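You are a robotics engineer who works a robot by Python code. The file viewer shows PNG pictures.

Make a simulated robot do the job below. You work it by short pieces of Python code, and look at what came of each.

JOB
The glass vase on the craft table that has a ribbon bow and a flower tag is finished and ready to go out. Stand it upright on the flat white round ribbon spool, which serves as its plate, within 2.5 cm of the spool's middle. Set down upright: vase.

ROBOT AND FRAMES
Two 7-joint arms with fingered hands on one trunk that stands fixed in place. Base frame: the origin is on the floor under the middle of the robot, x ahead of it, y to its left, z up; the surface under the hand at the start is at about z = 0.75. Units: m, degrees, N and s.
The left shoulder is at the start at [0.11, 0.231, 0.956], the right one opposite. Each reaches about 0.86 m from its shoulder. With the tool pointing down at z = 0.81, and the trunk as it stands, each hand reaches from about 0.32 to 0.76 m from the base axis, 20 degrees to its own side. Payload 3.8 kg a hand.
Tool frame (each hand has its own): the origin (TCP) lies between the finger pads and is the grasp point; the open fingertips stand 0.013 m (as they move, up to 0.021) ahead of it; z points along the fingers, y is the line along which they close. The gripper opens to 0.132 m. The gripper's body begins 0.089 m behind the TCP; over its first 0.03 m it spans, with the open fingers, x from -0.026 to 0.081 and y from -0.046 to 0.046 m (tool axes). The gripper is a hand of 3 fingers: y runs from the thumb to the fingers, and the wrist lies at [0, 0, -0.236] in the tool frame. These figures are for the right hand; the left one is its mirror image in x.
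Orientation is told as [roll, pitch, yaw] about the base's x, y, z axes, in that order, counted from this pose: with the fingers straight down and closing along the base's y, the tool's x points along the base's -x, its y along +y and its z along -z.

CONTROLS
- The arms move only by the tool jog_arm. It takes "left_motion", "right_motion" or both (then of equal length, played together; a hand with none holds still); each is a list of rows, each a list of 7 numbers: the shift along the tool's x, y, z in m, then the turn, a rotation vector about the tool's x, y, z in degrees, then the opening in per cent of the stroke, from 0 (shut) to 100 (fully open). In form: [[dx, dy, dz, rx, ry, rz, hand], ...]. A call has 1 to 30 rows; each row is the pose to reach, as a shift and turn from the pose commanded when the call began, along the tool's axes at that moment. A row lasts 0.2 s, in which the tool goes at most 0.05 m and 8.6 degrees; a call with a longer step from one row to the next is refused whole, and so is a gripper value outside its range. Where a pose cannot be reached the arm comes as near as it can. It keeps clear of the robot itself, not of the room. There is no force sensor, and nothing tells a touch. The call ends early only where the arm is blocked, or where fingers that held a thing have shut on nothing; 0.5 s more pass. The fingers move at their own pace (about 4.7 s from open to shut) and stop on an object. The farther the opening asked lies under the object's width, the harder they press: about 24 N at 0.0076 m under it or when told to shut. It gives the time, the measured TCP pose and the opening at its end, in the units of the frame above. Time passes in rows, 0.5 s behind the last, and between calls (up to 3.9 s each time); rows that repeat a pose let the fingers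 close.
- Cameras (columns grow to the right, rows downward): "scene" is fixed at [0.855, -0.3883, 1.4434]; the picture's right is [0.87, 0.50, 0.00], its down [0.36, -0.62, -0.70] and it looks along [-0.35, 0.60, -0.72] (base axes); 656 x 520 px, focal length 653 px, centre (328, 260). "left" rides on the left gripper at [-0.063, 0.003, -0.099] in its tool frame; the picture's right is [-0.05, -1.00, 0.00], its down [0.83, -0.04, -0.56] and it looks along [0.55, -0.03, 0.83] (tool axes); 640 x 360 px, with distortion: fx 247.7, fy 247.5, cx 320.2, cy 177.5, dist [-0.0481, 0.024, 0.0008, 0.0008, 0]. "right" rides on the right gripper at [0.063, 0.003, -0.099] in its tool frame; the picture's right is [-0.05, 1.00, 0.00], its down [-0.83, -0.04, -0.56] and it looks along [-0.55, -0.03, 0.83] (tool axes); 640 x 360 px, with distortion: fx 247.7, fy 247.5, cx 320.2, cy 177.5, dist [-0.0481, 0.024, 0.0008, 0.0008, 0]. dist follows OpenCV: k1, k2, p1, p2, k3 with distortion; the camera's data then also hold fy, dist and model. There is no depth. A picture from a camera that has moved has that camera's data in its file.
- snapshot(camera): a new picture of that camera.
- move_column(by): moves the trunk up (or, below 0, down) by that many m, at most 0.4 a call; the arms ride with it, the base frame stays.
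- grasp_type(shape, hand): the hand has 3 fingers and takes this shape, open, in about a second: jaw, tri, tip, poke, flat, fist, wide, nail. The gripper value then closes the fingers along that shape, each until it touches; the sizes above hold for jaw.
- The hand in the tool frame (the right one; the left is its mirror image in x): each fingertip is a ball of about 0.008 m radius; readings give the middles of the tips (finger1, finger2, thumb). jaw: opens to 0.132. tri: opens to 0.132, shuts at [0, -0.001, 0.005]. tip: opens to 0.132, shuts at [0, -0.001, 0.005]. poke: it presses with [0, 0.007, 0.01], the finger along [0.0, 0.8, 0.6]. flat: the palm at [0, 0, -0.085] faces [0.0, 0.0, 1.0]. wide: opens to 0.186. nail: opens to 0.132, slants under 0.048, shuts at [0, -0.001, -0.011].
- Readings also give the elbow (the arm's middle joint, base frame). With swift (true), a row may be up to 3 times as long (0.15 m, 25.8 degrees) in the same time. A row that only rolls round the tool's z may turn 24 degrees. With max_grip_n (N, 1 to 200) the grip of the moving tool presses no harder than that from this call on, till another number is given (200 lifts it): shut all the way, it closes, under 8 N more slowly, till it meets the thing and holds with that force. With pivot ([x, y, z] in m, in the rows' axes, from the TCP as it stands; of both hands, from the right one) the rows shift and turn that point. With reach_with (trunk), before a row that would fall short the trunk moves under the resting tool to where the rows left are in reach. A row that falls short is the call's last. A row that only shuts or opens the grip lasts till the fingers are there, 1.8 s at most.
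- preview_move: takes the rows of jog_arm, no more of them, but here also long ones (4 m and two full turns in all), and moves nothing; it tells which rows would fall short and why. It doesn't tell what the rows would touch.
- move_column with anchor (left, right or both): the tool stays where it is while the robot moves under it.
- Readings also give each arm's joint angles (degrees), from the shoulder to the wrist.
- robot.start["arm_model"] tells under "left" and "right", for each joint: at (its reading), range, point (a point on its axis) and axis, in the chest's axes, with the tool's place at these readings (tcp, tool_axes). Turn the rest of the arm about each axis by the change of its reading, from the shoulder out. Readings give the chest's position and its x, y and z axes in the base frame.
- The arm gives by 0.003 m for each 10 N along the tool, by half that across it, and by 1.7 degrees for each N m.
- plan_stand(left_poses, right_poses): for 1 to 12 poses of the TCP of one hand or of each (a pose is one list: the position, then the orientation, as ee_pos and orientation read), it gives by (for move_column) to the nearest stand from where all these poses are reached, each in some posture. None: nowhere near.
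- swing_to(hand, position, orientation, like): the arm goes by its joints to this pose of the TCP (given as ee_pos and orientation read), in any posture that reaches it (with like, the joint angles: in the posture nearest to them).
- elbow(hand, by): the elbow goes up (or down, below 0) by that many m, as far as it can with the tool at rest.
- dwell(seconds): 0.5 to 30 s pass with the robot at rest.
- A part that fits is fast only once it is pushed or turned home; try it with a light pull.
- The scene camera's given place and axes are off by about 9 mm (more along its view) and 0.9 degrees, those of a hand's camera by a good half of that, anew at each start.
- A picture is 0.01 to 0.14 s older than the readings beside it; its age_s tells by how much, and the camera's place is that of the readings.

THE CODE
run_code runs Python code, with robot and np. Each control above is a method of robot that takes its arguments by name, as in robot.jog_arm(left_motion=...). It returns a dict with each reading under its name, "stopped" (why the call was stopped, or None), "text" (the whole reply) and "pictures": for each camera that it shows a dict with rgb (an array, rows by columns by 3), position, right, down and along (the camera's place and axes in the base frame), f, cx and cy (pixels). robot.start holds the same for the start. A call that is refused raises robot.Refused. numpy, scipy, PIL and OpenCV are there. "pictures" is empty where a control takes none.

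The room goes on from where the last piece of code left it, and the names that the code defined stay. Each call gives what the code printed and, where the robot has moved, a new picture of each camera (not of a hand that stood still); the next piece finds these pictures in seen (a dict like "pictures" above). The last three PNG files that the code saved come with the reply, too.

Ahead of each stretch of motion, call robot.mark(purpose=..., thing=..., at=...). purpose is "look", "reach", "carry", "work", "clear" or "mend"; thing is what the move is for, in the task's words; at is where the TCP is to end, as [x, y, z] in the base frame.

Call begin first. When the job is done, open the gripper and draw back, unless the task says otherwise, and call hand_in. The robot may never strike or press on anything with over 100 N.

Request:
begin()

```text
The code runs in /workdir/runs/start0.
time: 0.0
left_ee_pos: [0.4332, 0.2034, 1.045]
left_orientation: [0.0, 0.0, 0.2]
left_opening: 0.1318
left_shape: jaw
left_fingertips: [[-0.0117, 0.0741, 0.005], [0.0121, 0.0738, 0.0057], [0.0001, -0.0746, 0.0047]]
left_joint angles: [167.0, 76.4, -84.2, 95.9, -51.1, 115.2, -27.0]
left_elbow: [0.2924, 0.4256, 1.1407]
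right_ee_pos: [0.431, -0.084, 1.0571]
right_orientation: [0.0, 0.1, 0.1]
right_opening: 0.1321
right_shape: jaw
right_fingertips: [[0.0124, 0.074, 0.0048], [-0.0119, 0.0743, 0.0049], [0.0005, -0.0748, 0.0035]]
right_joint angles: [161.5, 57.2, -72.4, 87.6, 127.6, -115.2, -13.4]
right_elbow: [0.3484, -0.3339, 1.1494]
trunk travel left (down, up): [-0.233, 0.248]
chest position: [0.0664, 0.0, 0.9396]
chest axes: [[0.8064, -0.0002, -0.5913], [0.0002, 1.0, 0.0], [0.5913, -0.0001, 0.8064]]
at 0 s; pictures: scene, right, left
```

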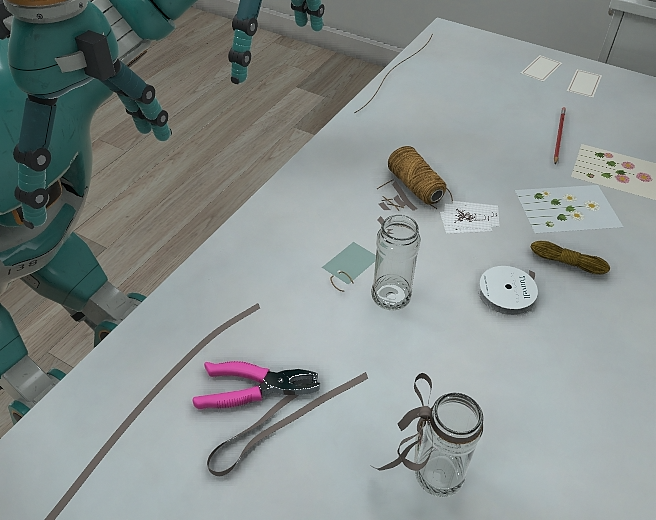

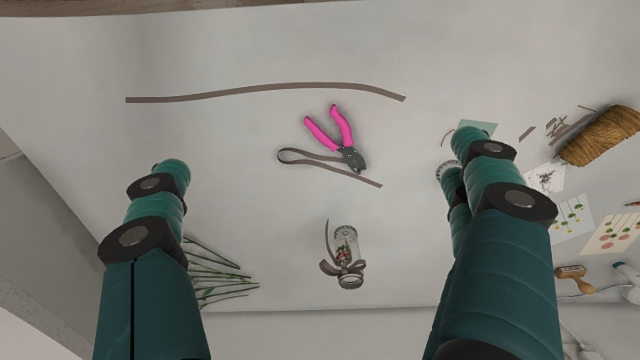

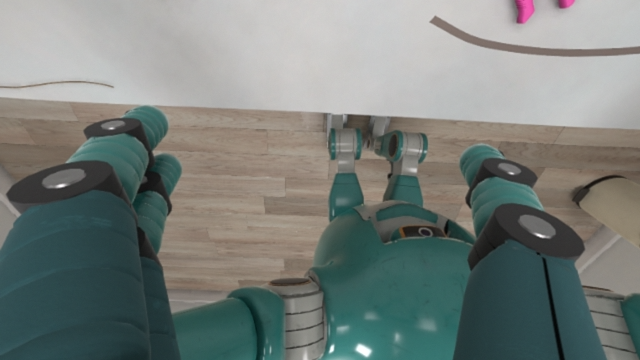

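```python
from PIL import Image
import cv2
P=robot.start['pictures']
for k,v in P.items():
    print(k,{a:b for a,b in v.items() if a!='rgb'})
    Image.fromarray(v['rgb']).save(f's0_{k}.png')
def crop(p,box,s,name):
    im=Image.fromarray(p['rgb']).crop(box)
    im=im.resize((im.width*s,im.height*s),Image.BICUBIC); im.save(name)
crop(P['scene'],(350,350,520,520),6,'c1.png')
crop(P['scene'],(350,190,570,340),5,'c2.png')
crop(P['right'],(290,200,400,310),9,'c3.png')
print(robot.start['arm_model'])
print(robot.start['text'])
```

```text
scene {'position': array([ 0.855 , -0.3883,  1.4434]), 'right': array([0.8672, 0.498 , 0.    ]), 'down': array([ 0.357 , -0.6216, -0.6973]), 'along': array([-0.3473,  0.6046, -0.7168]), 'f': 652.7, 'cx': 328.0, 'cy': 260.0, 'age_s': 0.031}
right {'position': array([ 0.3672, -0.082 ,  1.1562]), 'right': array([ 0.0525,  0.9986, -0.    ]), 'down': array([ 0.8307, -0.0437,  0.5549]), 'along': array([ 0.5542, -0.0291, -0.8319]), 'f': 247.7, 'cx': 320.2, 'cy': 177.5, 'fy': 247.5, 'dist': array([-0.0481,  0.024 ,  0.0008,  0.0008,  0.    ]), 'model': 'radial', 'age_s': 0.029}
left {'position': array([0.4956, 0.2078, 1.1448]), 'right': array([ 5.300e-02, -9.986e-01,  2.000e-04]), 'down': array([-0.83  , -0.0439,  0.5559]), 'along': array([-0.5552, -0.0296, -0.8312]), 'f': 247.7, 'cx': 320.2, 'cy': 177.5, 'fy': 247.5, 'dist': array([-0.0481,  0.024 ,  0.0008,  0.0008,  0.    ]), 'model': 'radial', 'age_s': 0.039}
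{'left': {'at': [167.02, 76.36, -84.17, 95.9, -51.06, 115.16, -27.03], 'range': [[-66.0, 170.0], [-23.0, 147.0], [-147.0, 147.0], [2.0, 144.0], [-164.0, 164.0], [-115.0, 115.0], [-172.0, 172.0]], 'point': [[0.02, 0.1739, 0.0], [0.0246, 0.231, 0.0385], [0.0357, 0.2961, 0.1092], [0.0645, 0.426, 0.2938], [0.0758, 0.3669, 0.3733], [0.0922, 0.204, 0.4922], [0.1247, 0.2039, 0.4479]], 'axis': [[0.0, -0.9553, -0.2955], [-0.9744, -0.0664, 0.2147], [-0.1152, -0.6728, -0.7308], [0.989, -0.0087, -0.1478], [-0.0807, 0.8051, -0.5877], [0.7181, 0.4559, 0.5259], [-0.5913, 0.0013, 0.8064]], 'slides': [False, False, False, False, False, False, False], 'tcp': [0.2319, 0.2037, 0.3016], 'tool_axes': [[-0.8064, -0.0016, -0.5913], [-0.0006, 1.0, -0.002], [0.5913, -0.0013, -0.8064]]}, 'right': {'at': [161.51, 57.18, -72.39, 87.64, 127.59, -115.17, -13.37], 'range': [[-66.0, 170.0], [-23.0, 147.0], [-147.0, 147.0], [2.0, 144.0], [-164.0, 164.0], [-115.0, 115.0], [-172.0, 172.0]], 'point': [[0.02, -0.1739, 0.0], [0.0265, -0.2312, 0.038], [0.05, -0.2698, 0.1235], [0.1021, -0.3333, 0.3357], [0.1015, -0.2624, 0.4058], [0.0848, -0.0842, 0.5003], [0.1173, -0.0842, 0.4559]], 'axis': [[0.0, -0.9553, 0.2955], [0.9484, -0.0937, -0.303], [0.243, -0.3992, 0.8841], [-0.9656, -0.1866, 0.1812], [-0.0826, 0.8805, 0.4668], [0.7845, -0.2315, 0.5753], [0.5914, 0.0, -0.8064]], 'slides': [False, False, False, False, False, False, False], 'tcp': [0.2246, -0.0842, 0.3097], 'tool_axes': [[-0.8064, 0.0002, -0.5914], [0.0001, 1.0, 0.0001], [0.5914, 0.0, -0.8064]]}}
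time: 0.0
left_ee_pos: [0.4332, 0.2034, 1.045]
left_orientation: [0.0, 0.0, 0.2]
left_opening: 0.1318
left_shape: jaw
left_fingertips: [[-0.0117, 0.0741, 0.005], [0.0121, 0.0738, 0.0057], [0.0001, -0.0746, 0.0047]]
left_joint angles: [167.0, 76.4, -84.2, 95.9, -51.1, 115.2, -27.0]
left_elbow: [0.2924, 0.4256, 1.1407]
right_ee_pos: [0.431, -0.084, 1.0571]
right_orientation: [0.0, 0.1, 0.1]
right_opening: 0.1321
right_shape: jaw
right_fingertips: [[0.0124, 0.074, 0.0048], [-0.0119, 0.0743, 0.0049], [0.0005, -0.0748, 0.0035]]
right_joint angles: [161.5, 57.2, -72.4, 87.6, 127.6, -115.2, -13.4]
right_elbow: [0.3484, -0.3339, 1.1494]
trunk travel left (down, up): [-0.233, 0.248]
chest position: [0.0664, 0.0, 0.9396]
chest axes: [[0.8064, -0.0002, -0.5913], [0.0002, 1.0, 0.0], [0.5913, -0.0001, 0.8064]]
at 0 s; pictures: c1.png, c2.png, c3.png
```

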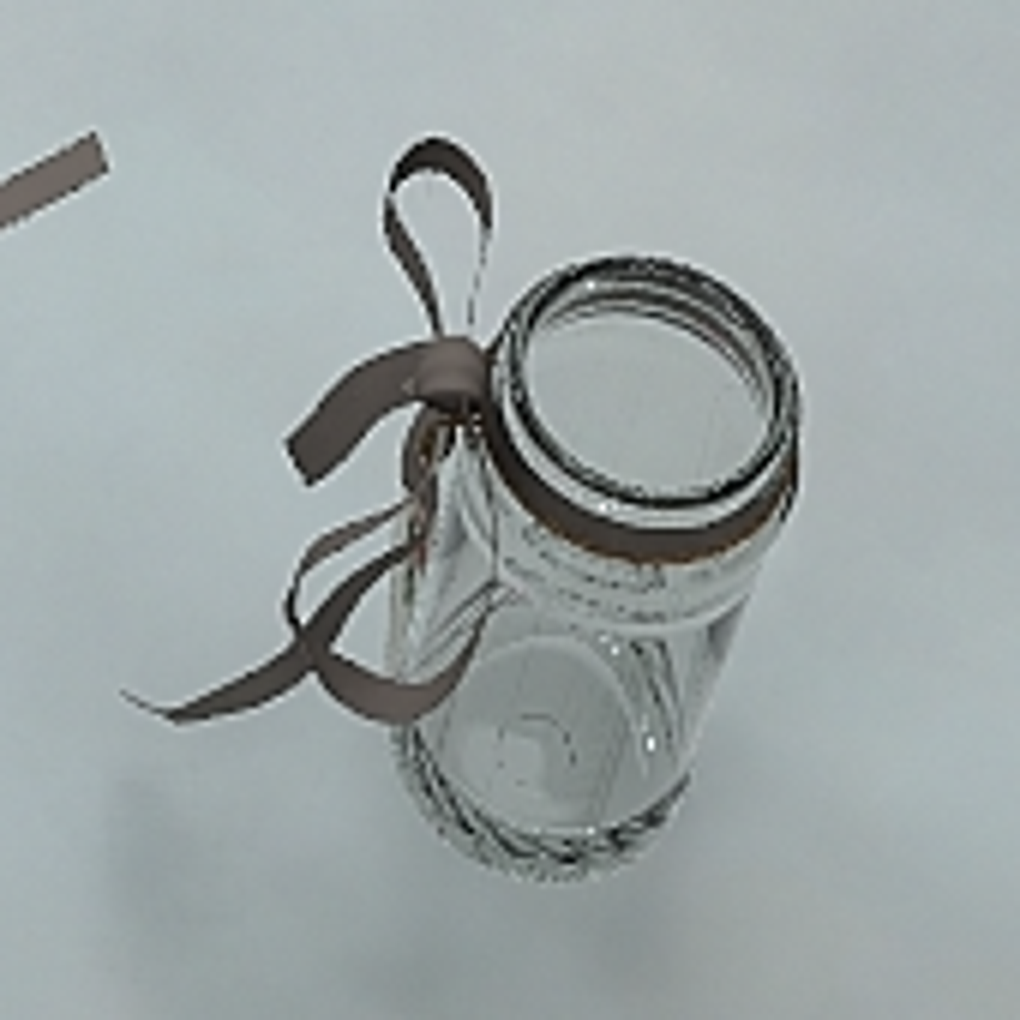

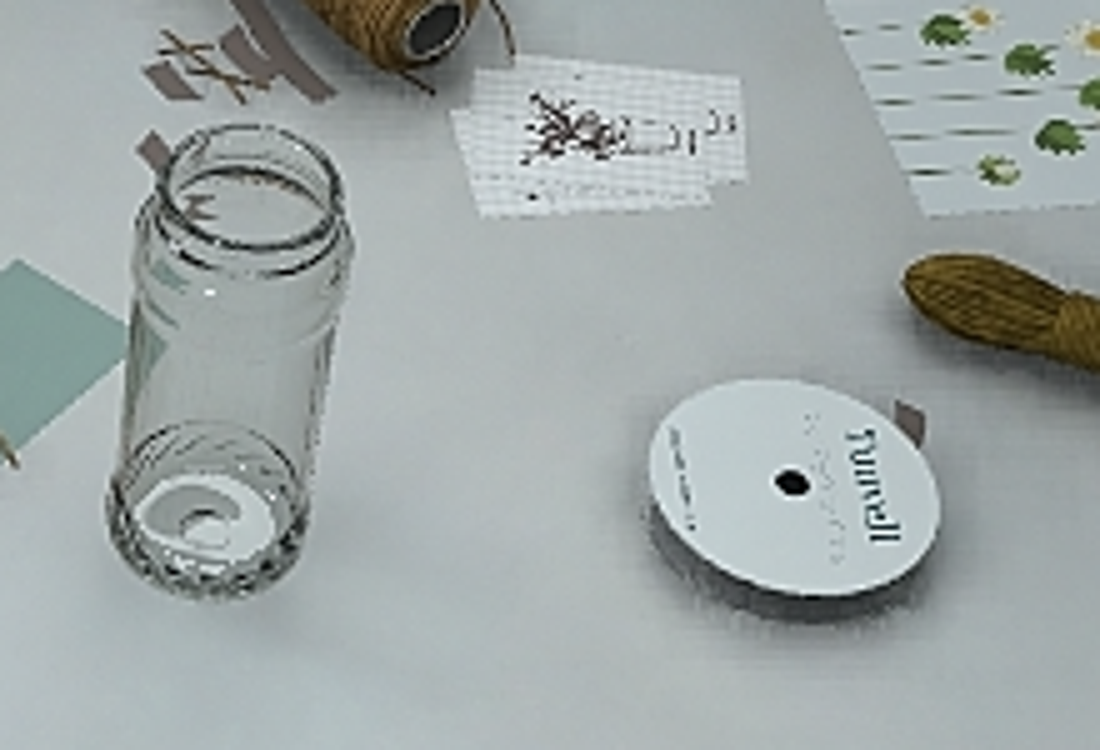

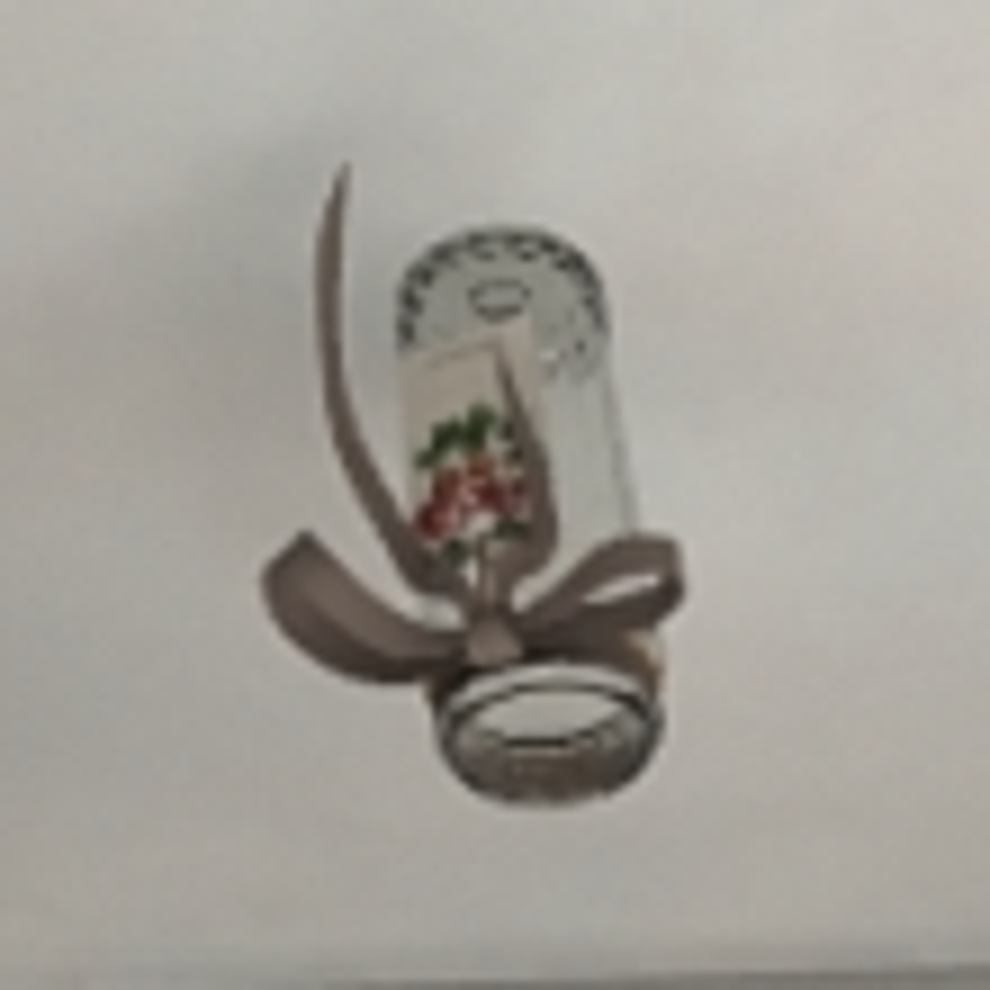

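```python
def ray(p,u,v):
    if 'dist' in p:
        K=np.array([[p['f'],0,p['cx']],[0,p['fy'],p['cy']],[0,0,1]])
        x,y=cv2.undistortPoints(np.array([[[u,v]]],float),K,np.array(p['dist']))[0,0]
    else:
        x=(u-p['cx'])/p['f']; y=(v-p['cy'])/p['f']
    d=np.array(p['along'])+x*np.array(p['right'])+y*np.array(p['down'])
    return np.array(p['position']),d/np.linalg.norm(d)
def onz(p,u,v,z):
    o,d=ray(p,u,v); return o+d*(z-o[2])/d[2]
def proj(p,X):
    X=np.atleast_2d(np.array(X,float))-p['position']
    C=np.stack([X@p['right'],X@p['down'],X@p['along']],1)
    K=np.array([[p['f'],0,p['cx']],[0,p.get('fy',p['f']),p['cy']],[0,0,1]])
    return cv2.projectPoints(C,np.zeros(3),np.zeros(3),K,np.array(p.get('dist',np.zeros(5)),float))[0][:,0]
def tri(*obs):
    A=np.zeros((3,3));b=np.zeros(3);rs=[]
    for p,u,v in obs:
        o,d=ray(p,u,v);M=np.eye(3)-np.outer(d,d);A+=M;b+=M@o;rs.append((o,M))
    X=np.linalg.solve(A,b)
    return X.round(4),[round(float(np.linalg.norm(M@(X-o))),4) for o,M in rs]
S=P['scene'];Rr=P['right'];L=P['left']
print('ribbon end',tri((S,259,306),(Rr,405,98.5)), tri((S,259,306),(L,432,19)),tri((Rr,405,98.5),(L,432,19)))
print('ribbon2 end',tri((S,367,376),(Rr,382,185.5)))
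print('vase top',tri((S,350+648/6,350+380/6),(Rr,290+550/9,200+738/9)))
print('vase bottom',tri((S,350+540/6,350+757/6),(Rr,290+500/9,200+305/9)))
print('knot',tri((S,350+450/6,350+370/6),(Rr,290+493/9,200+640/9)))
for z in (0.74,0.75,0.76):
    print(z,'vase base',onz(S,350+540/6,350+757/6,z),onz(Rr,290+500/9,200+305/9,z),'plain',onz(S,350+207/5,190+520/5,z),'spool',onz(S,350+792/5,190+483/5,z+0.015))
crop(Rr,(400,80,640,330),4,'c1.png')
crop(S,(0,0,656,520),2,'c2.png')
```

```text
ribbon end (array([0.4881, 0.0527, 0.7662]), [0.0075, 0.0075]) (array([0.4954, 0.0605, 0.7694]), [0.0048, 0.0048]) (array([0.4965, 0.053 , 0.739 ]), [0.0038, 0.0038])
ribbon2 end (array([0.664 , 0.0326, 0.7556]), [0.0069, 0.0069])
vase top (array([ 0.7957, -0.0401,  0.8814]), [0.0068, 0.0068])
vase bottom (array([ 0.7955, -0.042 ,  0.7562]), [0.0045, 0.0045])
knot (array([ 0.7664, -0.0519,  0.8776]), [0.0067, 0.0067])
0.74 vase base [ 0.79543297 -0.02894156  0.74      ] [ 0.80940227 -0.04461909  0.74      ] plain [0.6266725  0.19131998 0.74      ] spool [0.76903041 0.2739505  0.755     ]
0.75 vase base [ 0.79627981 -0.03405044  0.75      ] [ 0.79877751 -0.04551724  0.75      ] plain [0.62991855 0.18307972 0.75      ] spool [0.77027924 0.26433036 0.765     ]
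0.76 vase base [ 0.79712665 -0.03915932  0.76      ] [ 0.78815276 -0.04641538  0.76      ] plain [0.63316461 0.17483946 0.76      ] spool [0.77152807 0.25471022 0.775     ]
at 0 s; pictures: c1.png, c2.png
```

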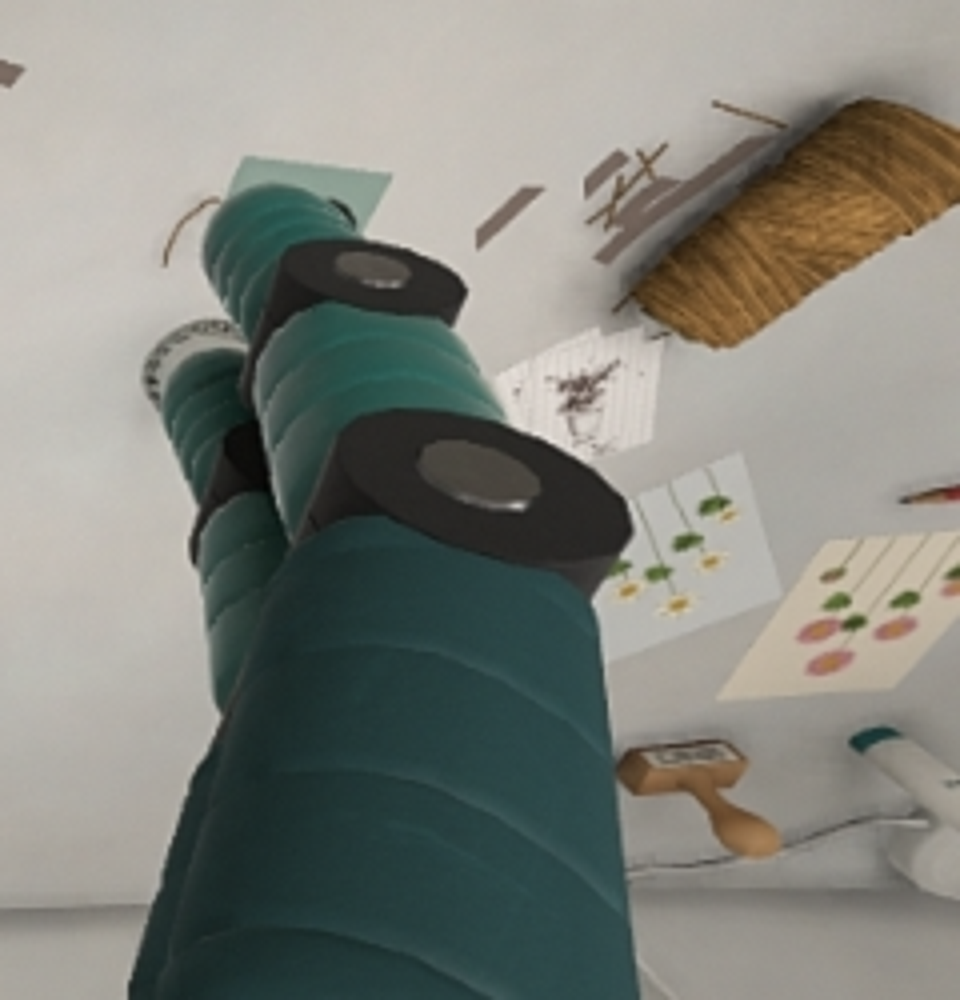

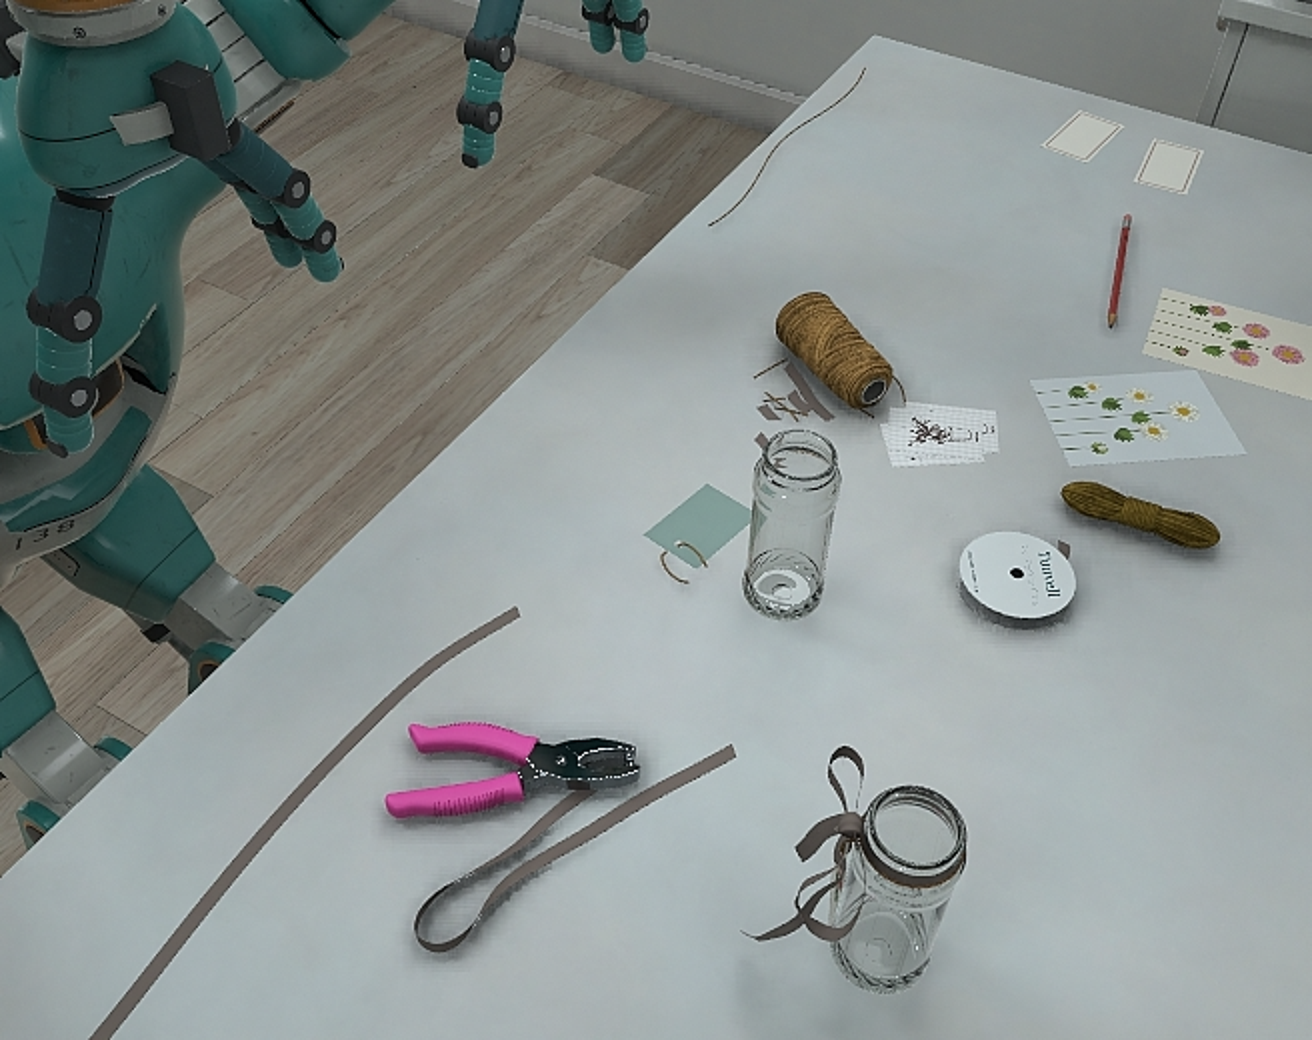

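```python
from scipy.spatial.transform import Rotation as Rot
R0=np.diag([-1.,1,-1])
def Rof(o): return Rot.from_euler('xyz',o,degrees=True).as_matrix()@R0
def oof(R): return Rot.from_matrix(R@R0.T).as_euler('xyz',degrees=True)
st=robot.start
print(st.keys())
def tips(r,h): return np.array(r[h+'_ee_pos'])+np.array(r[h+'_fingertips'])@Rof(r[h+'_orientation']).T
from PIL import ImageDraw
def over(p,box,s,name,pts=(),lines=()):
    im=Image.fromarray(p['rgb']).crop(box); im=im.resize((im.width*s,im.height*s),Image.BICUBIC)
    d=ImageDraw.Draw(im)
    f=lambda q:((q[0]-box[0])*s,(q[1]-box[1])*s)
    for q in pts:
        x,y=f(q); d.ellipse([x-3,y-3,x+3,y+3],outline='red',fill='red')
    for l in lines: d.line([f(q) for q in l],fill='yellow')
    im.save(name)
pr=proj(S,tips(st,'right'));pl=proj(S,tips(st,'left'));print(pr,pl)
over(S,(0,0,340,250),4,'c1.png',list(pr)+list(pl))
for h in ('left','right'):
  for pitch in (0,-15,-30,-45):
    for yaw in (0,):
        poses=[[0.796,-0.04,0.84,0,pitch,yaw],[0.78,-0.04,0.93,0,pitch,yaw],[0.77,0.26,0.855,0,pitch,yaw],[0.76,0.26,0.94,0,pitch,yaw]]
        r=robot.plan_stand(**{h+'_poses':poses}); print(h,pitch,yaw,r['text'])
```

```text
dict_keys(['stopped', 'text', 'time', 'left_ee_pos', 'left_orientation', 'left_opening', 'left_shape', 'left_fingertips', 'left_joint angles', 'left_elbow', 'right_ee_pos', 'right_orientation', 'right_opening', 'right_shape', 'right_fingertips', 'right_joint angles', 'right_elbow', 'trunk travel left (down, up)', 'chest position', 'chest axes', 'pictures', 'arm_model'])
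[[140.10339657 143.13915532]
 [159.01123318 150.24687741]
 [ 35.17265128 234.20370788]] [[309.00788599  41.64075169]
 [293.06886435  37.83471393]
 [233.64849873  93.4489453 ]]
left 0 0 by: None
left -15 0 by: None
left -30 0 by: None
left -45 0 by: 0.0
right 0 0 by: None
right -15 0 by: None
right -30 0 by: None
right -45 0 by: None
at 0 s; pictures: scene, c1.png
```

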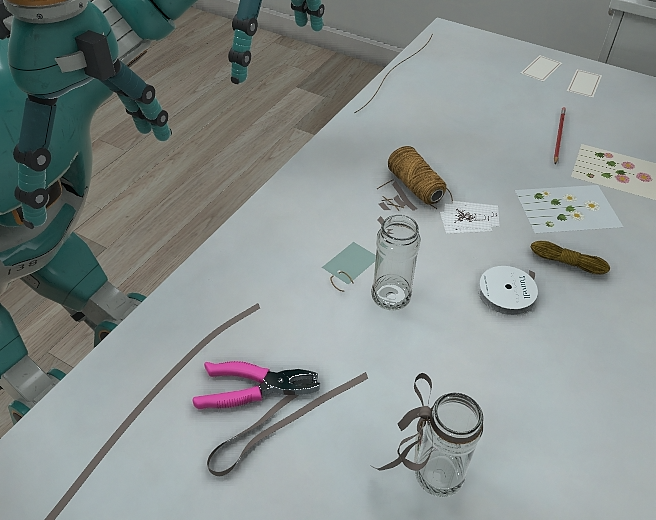

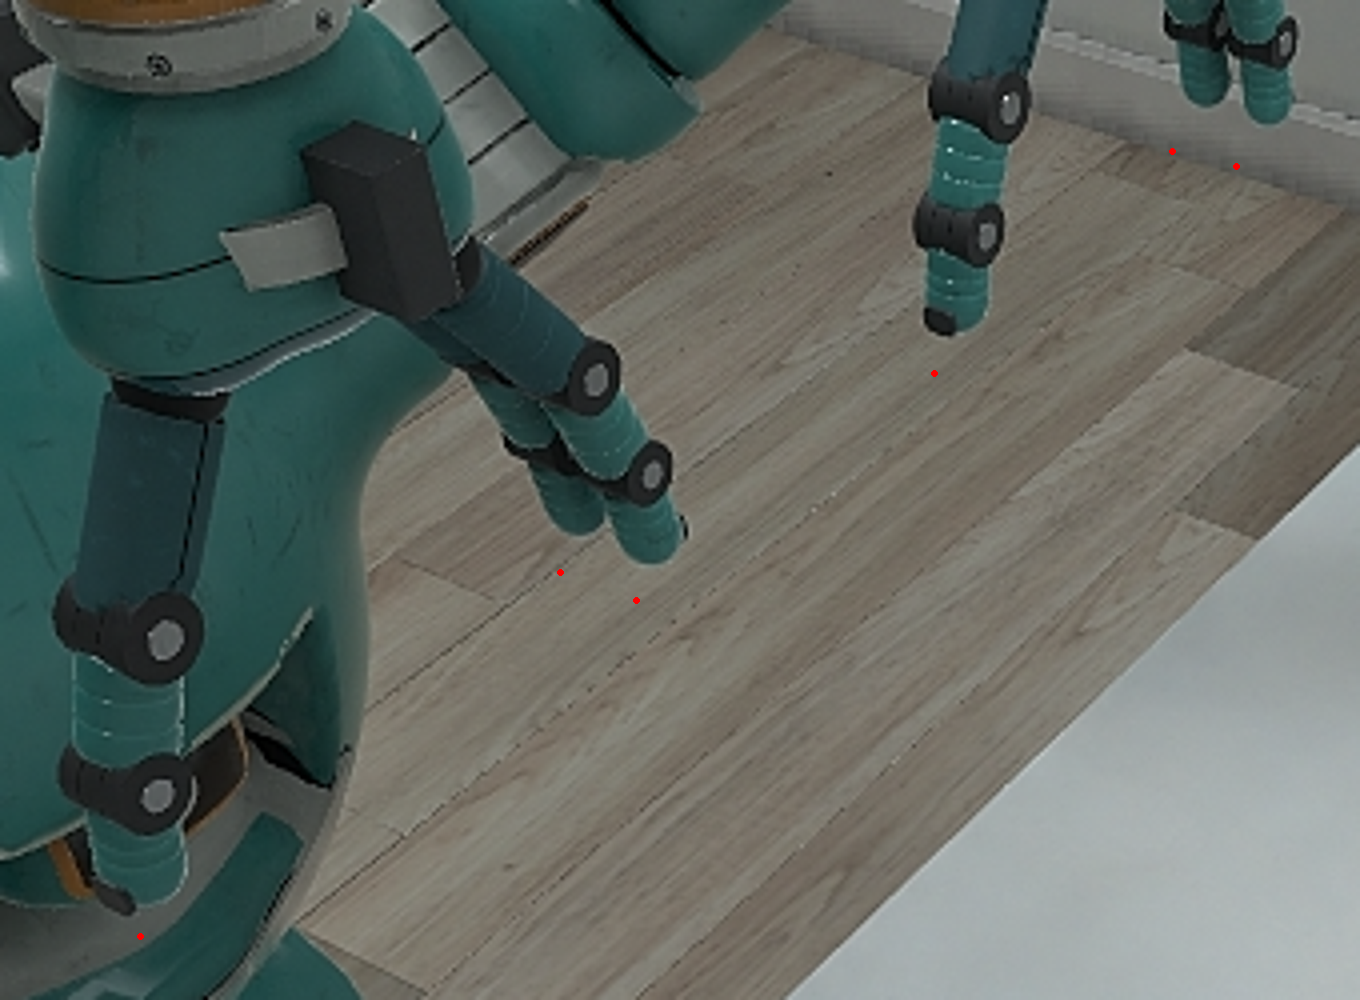

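```python
print(proj(Rr,tips(st,'right')),proj(L,tips(st,'left')))
over(Rr,(100,60,540,260),4,'c1.png',proj(Rr,tips(st,'right')))
over(L,(60,0,600,240),3,'c2.png',proj(L,tips(st,'left')))
crop(S,(180,230,400,490),5,'c3.png')
```

```text
[[481.46099021 138.27882923]
 [467.68797081 181.22151951]
 [174.44762438 175.80438722]] [[164.93197293 136.77758041]
 [179.6054164  178.24983248]
 [469.46158203 171.72606135]]
at 0 s; pictures: c1.png, c2.png, c3.png
```

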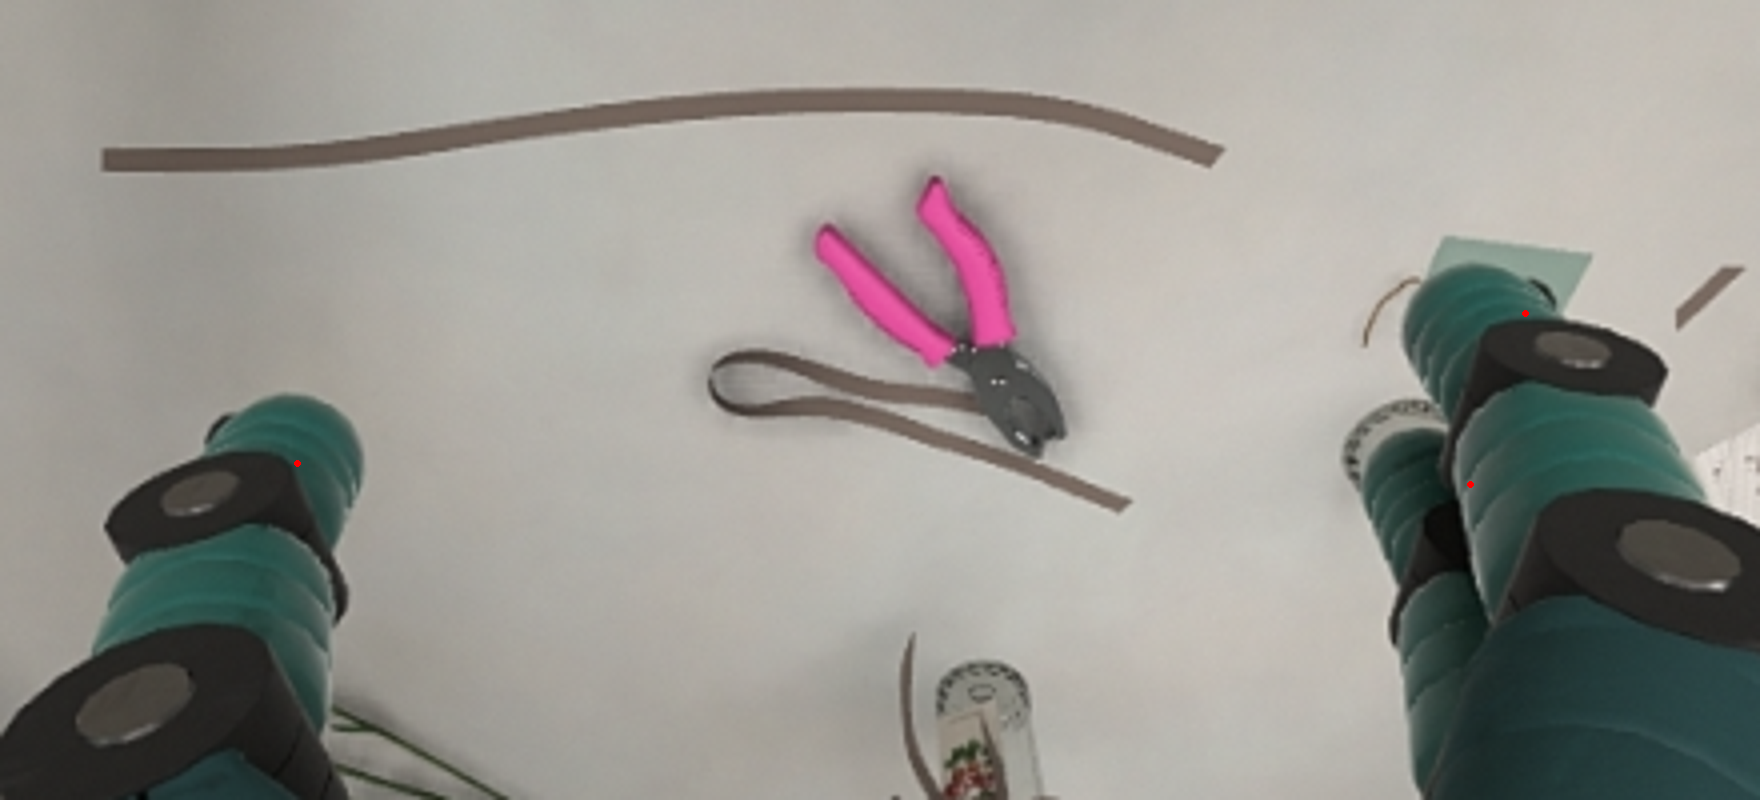

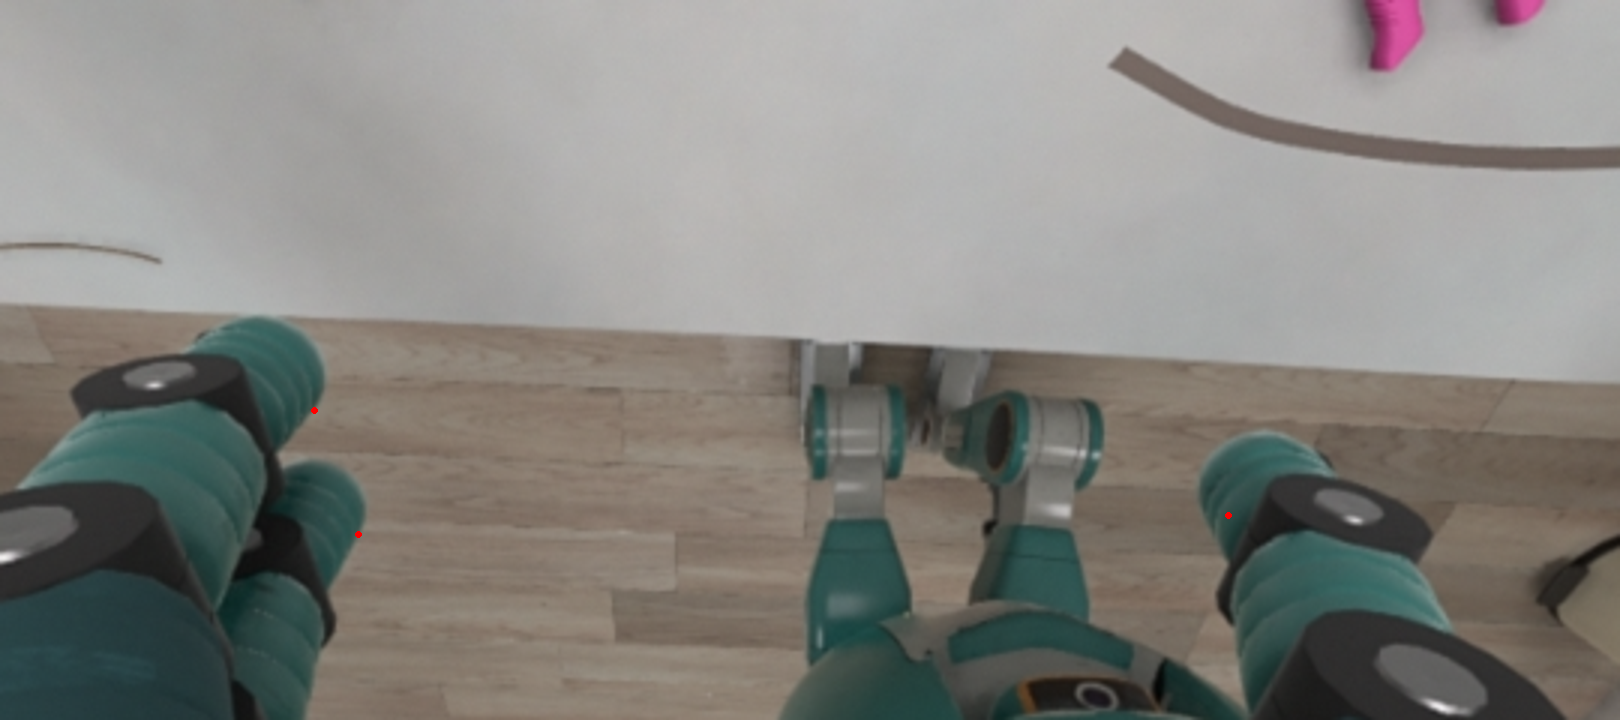

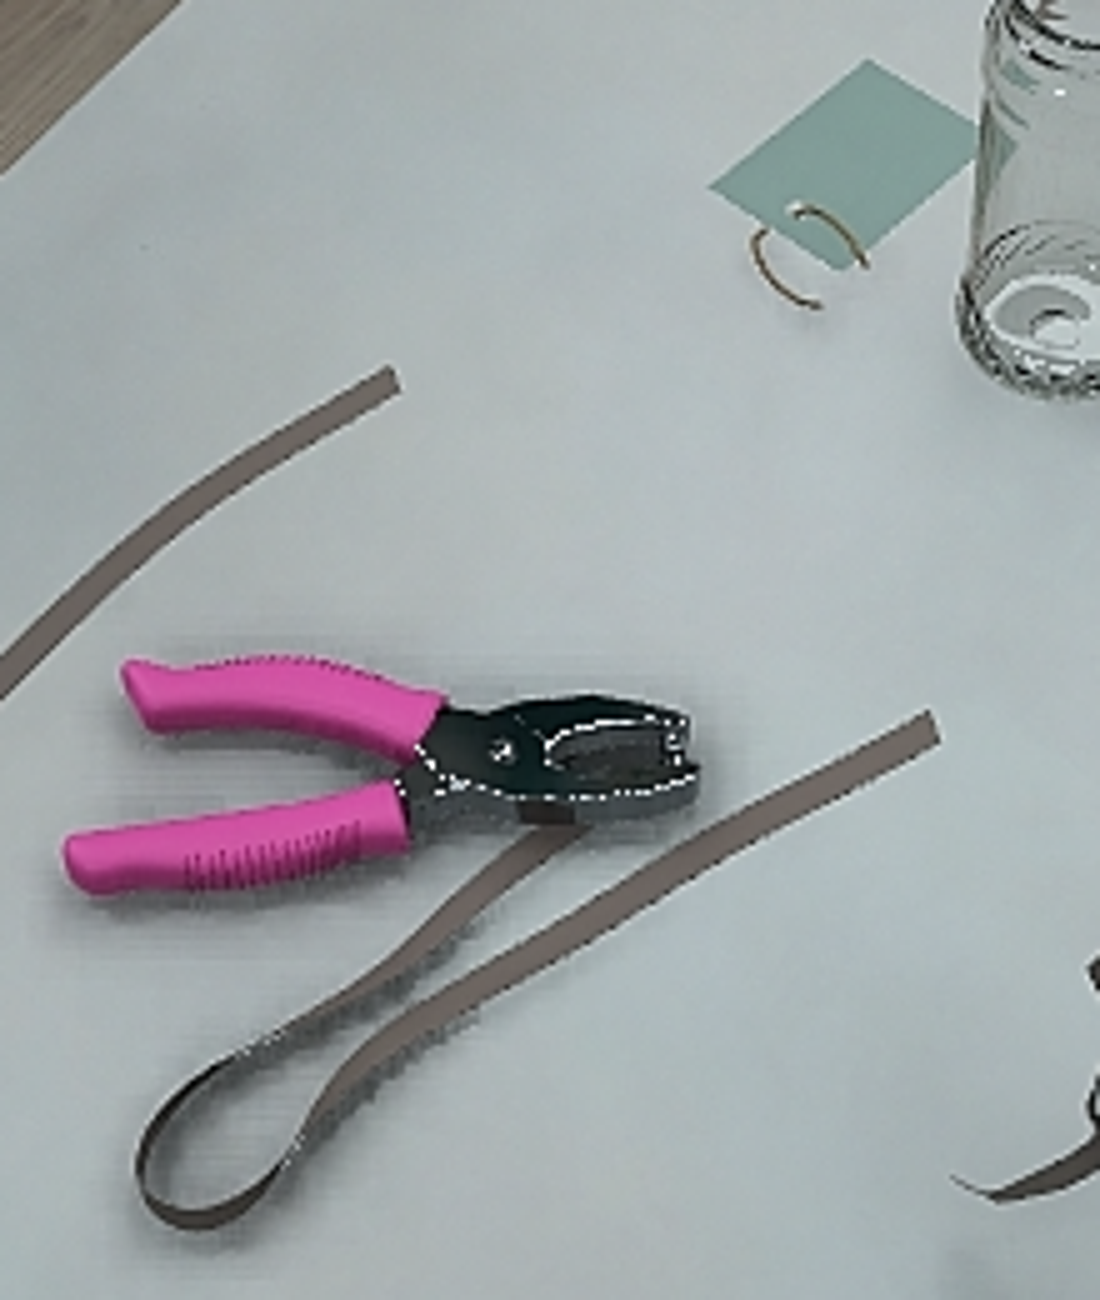

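```python
crop(S,(340,90,656,250),5,'c4.png')
crop(Rr,(500,95,640,265),7,'c5.png')
```

```text
at 0 s; pictures: c4.png, c5.png
```

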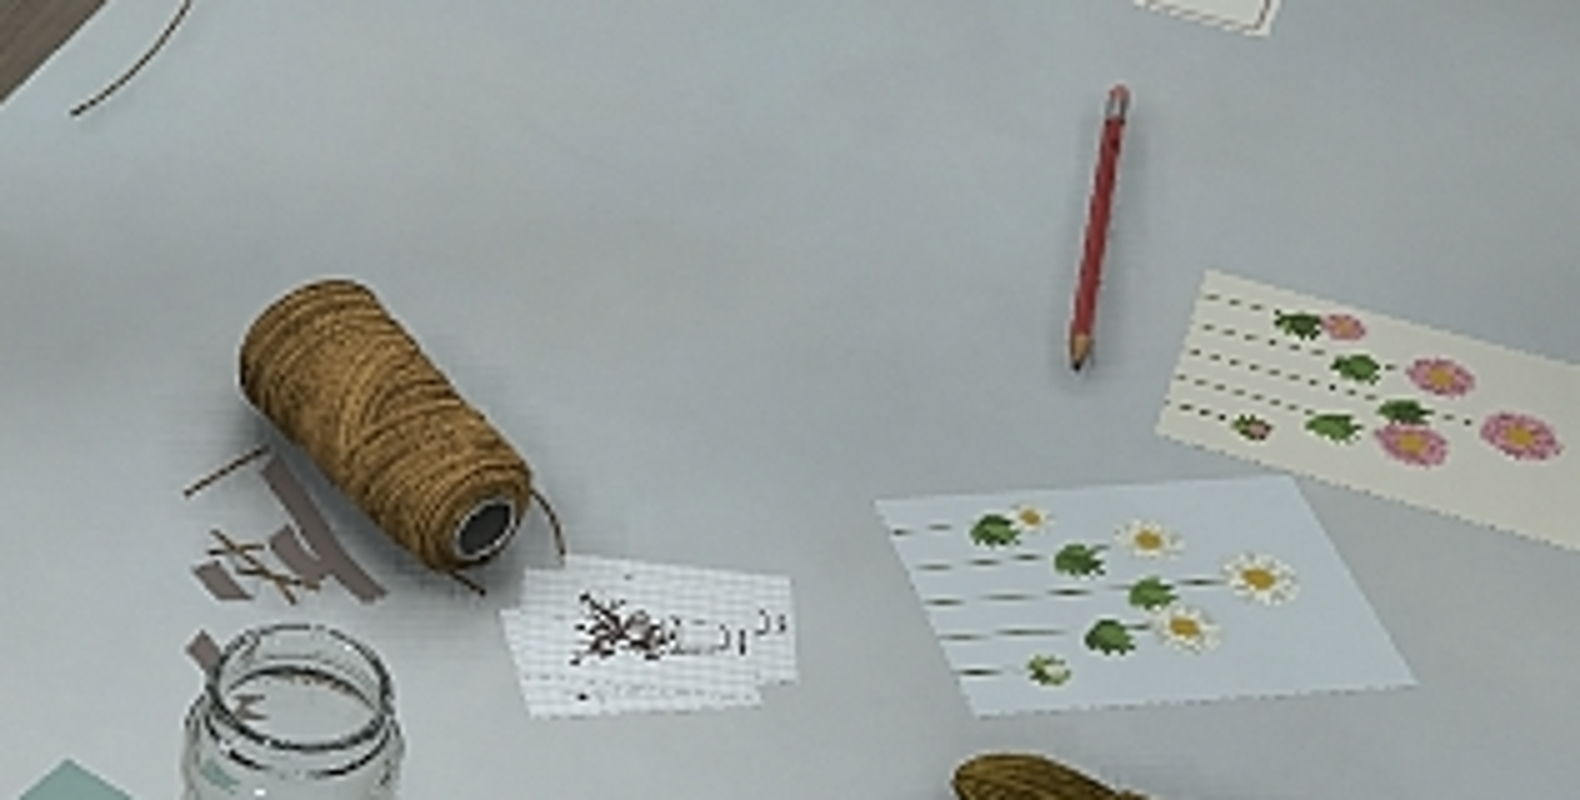

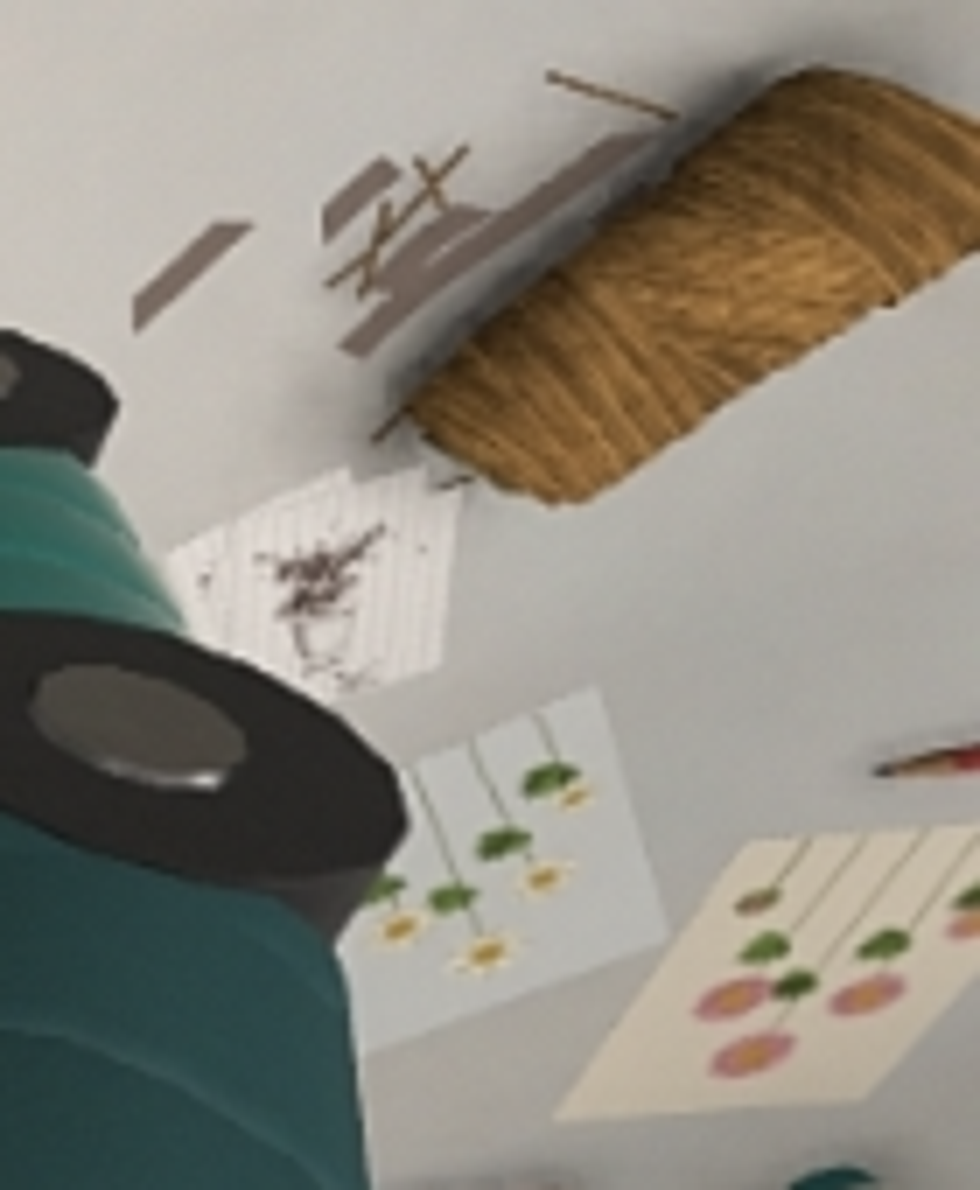

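```python
from scipy.optimize import least_squares
def corr(p,e):
    M=np.stack([p['right'],p['down'],p['along']],1); U,_,V=np.linalg.svd(M);M=U@V
    q=dict(p); q['position']=p['position']+M@e[:3]
    M2=M@Rot.from_rotvec(e[3:]).as_matrix()
    q['right'],q['down'],q['along']=M2.T
    return q
c=lambda x0,y0,s:(lambda x,y:(x0+x/s,y0+y/s))
s3=c(180,230,5);s4=c(340,90,5);r5=c(500,95,7);r1=c(100,60,4);l2=c(60,0,3);s1=c(0,0,4);sv=c(350,350,6);rv=c(290,200,9)
views={'S':('scene',S),'R':('right',Rr),'L':('left',L)}
tr,tl=tips(st,'right'),tips(st,'left')
known=[('S',tr[0],s1(574,503),1.),('S',tr[1],s1(648,529),1.),('S',tr[2],s1(140,862),1.5),('S',tl[0],s1(1267,99),1.),('S',tl[1],s1(1204,82),1.),('S',tl[2],s1(958,302),1.),
 ('R',tr[0],r1(1478,328),2.),('R',tr[1],r1(1422,480),2.),('R',tr[2],r1(292,455),2.),
 ('L',tl[0],l2(262,372),2.),('L',tl[1],l2(314,505),2.),('L',tl[2],l2(1260,485),2.)]
flat=[{'S':s3(391,365),'R':r1(1225,149),'L':l2(1108,66)},{'S':s3(401,391),'R':r1(1212,168),'L':l2(1126,46)},
 {'S':s3(930,709),'R':r1(1133,500)},{'S':s3(941,740),'R':r1(1120,514)},
 {'S':s3(707,187),'R':r1(1444,236)},{'S':s3(868,58),'R':r1(1593,254)},
 {'S':s4(72,115),'L':l2(161,261)},
 {'S':s4(185,494),'R':r5(547,76)},{'S':s4(874,501),'R':r5(596,686)},{'S':s4(1291,476),'R':r5(668,937)},
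 {'S':s4(1156,432),'R':r5(746,841)},{'S':s4(1259,578),'R':r5(486,953)},{'S':s4(1149,539),'R':r5(543,878)},{'S':s4(1184,627),'R':r5(399,929)},
 {'S':s4(1521,436),'R':r5(752,1054)},{'S':s4(790,577),'R':r5(440,664)},{'S':s4(499,611),'R':r5(346,466)},{'S':s4(203,630),'R':r5(255,224)}]
free=[{'S':sv(648,380),'R':rv(550,738)},{'S':sv(450,372),'R':rv(493,640)},{'S':sv(120,690),'R':rv(347,160)}]
idx={'scene':0,'right':1,'left':2}
def solve():
    def unpack(x):
        E=x[:18].reshape(3,6); z=x[18]; F=x[19:19+2*len(flat)].reshape(-1,2); G=x[19+2*len(flat):].reshape(-1,3); return E,z,F,G
    def res(x):
        E,z,F,G=unpack(x); V={k:corr(p,E[idx[n]]) for k,(n,p) in views.items()}; r=[]
        for v,X,uv,sg in known: r+=list((proj(V[v],X)[0]-uv)/sg)
        for o,f in zip(flat,F):
            for v,uv in o.items(): r+=list((proj(V[v],[*f,z])[0]-uv)/0.5)
        for o,g in zip(free,G):
            for v,uv in o.items(): r+=list((proj(V[v],g)[0]-uv)/1.)
        r+=list(E[0]/np.array([.007,.007,.012,.012,.012,.012]))
        for i in (1,2): r+=list(E[i]/np.array([.004,.004,.006,.007,.007,.007]))
        r.append((z-0.75)/0.01)
        return np.array(r)
    x0=np.r_[np.zeros(18),0.75,np.ravel([onz(views[list(o)[0]][1],*o[list(o)[0]],0.75)[:2] for o in flat]),np.ravel([tri(*[(views[v][1],*uv) for v,uv in o.items()])[0] for o in free])]
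    s=least_squares(res,x0,loss='soft_l1',x_scale=0.01)
    print('rms',np.sqrt(np.mean(s.fun**2)),'max',np.abs(s.fun).max())
    return unpack(s.x)
np.set_printoptions(precision=4,suppress=True,linewidth=150)
E,zt,F,G=solve();print(E,zt,G)
Sc=corr(S,E[0]);Rc=corr(Rr,E[1])
print('vase base',onz(Sc,*sv(540,757),zt),'plain',onz(Sc,350+207/5,190+520/5,zt),'spool',onz(Sc,350+792/5,190+483/5,zt+.015))
```

```text
rms 0.4695818402219275 max 1.6649242723271998
[[-0.0051  0.0031  0.0132 -0.0138  0.0005 -0.0194]
 [ 0.0032 -0.0001 -0.0044 -0.0014  0.0007 -0.0033]
 [ 0.0008  0.0041  0.01   -0.0023  0.0032  0.0035]] 0.7501765044630595 [[ 0.7962 -0.0405  0.8797]
 [ 0.7679 -0.0527  0.875 ]
 [ 0.7293 -0.0794  0.7699]]
vase base [ 0.7978 -0.0421  0.7502] plain [0.6334 0.1648 0.7502] spool [0.7684 0.2475 0.7652]
at 0 s; pictures: none, as the robot has not moved
```

```python
def circ(cx,cy,z,r):
    t=np.linspace(0,2*np.pi,60); return np.stack([cx+r*np.cos(t),cy+r*np.sin(t),z+0*t],1)
V0=np.array([0.7968,-0.041])
model=lambda v,z0:[circ(*v,z0+0.003,0.0285),circ(*v,z0+0.103,0.0285),circ(*v,z0+0.13,0.0235)]
over(Sc,(350,350,520,520),6,'c1.png',lines=[proj(Sc,m) for m in model(V0,.75)])
over(Rc,(290,200,400,310),9,'c2.png',lines=[proj(Rc,m) for m in model(V0,.75)])
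SP=np.array([0.7684,0.2475])
over(Sc,(350,190,570,340),6,'c3.png',lines=[proj(Sc,m) for m in model([0.6334,0.166],.75)+[circ(*SP,0.765,0.04),circ(*SP,0.751,0.04)]])
print('left loop tip',tri((Sc,*sv(437,150)),(Rc,*rv(680,565))),'right loop tip',tri((Sc,*sv(297,463)),(Rc,*rv(283,555))))
```

```text
left loop tip (array([ 0.7478, -0.0147,  0.8731]), [0.0006, 0.0006]) right loop tip (array([ 0.7508, -0.0878,  0.8712]), [0.0094, 0.0094])
at 0 s; pictures: c1.png, c2.png, c3.png
```

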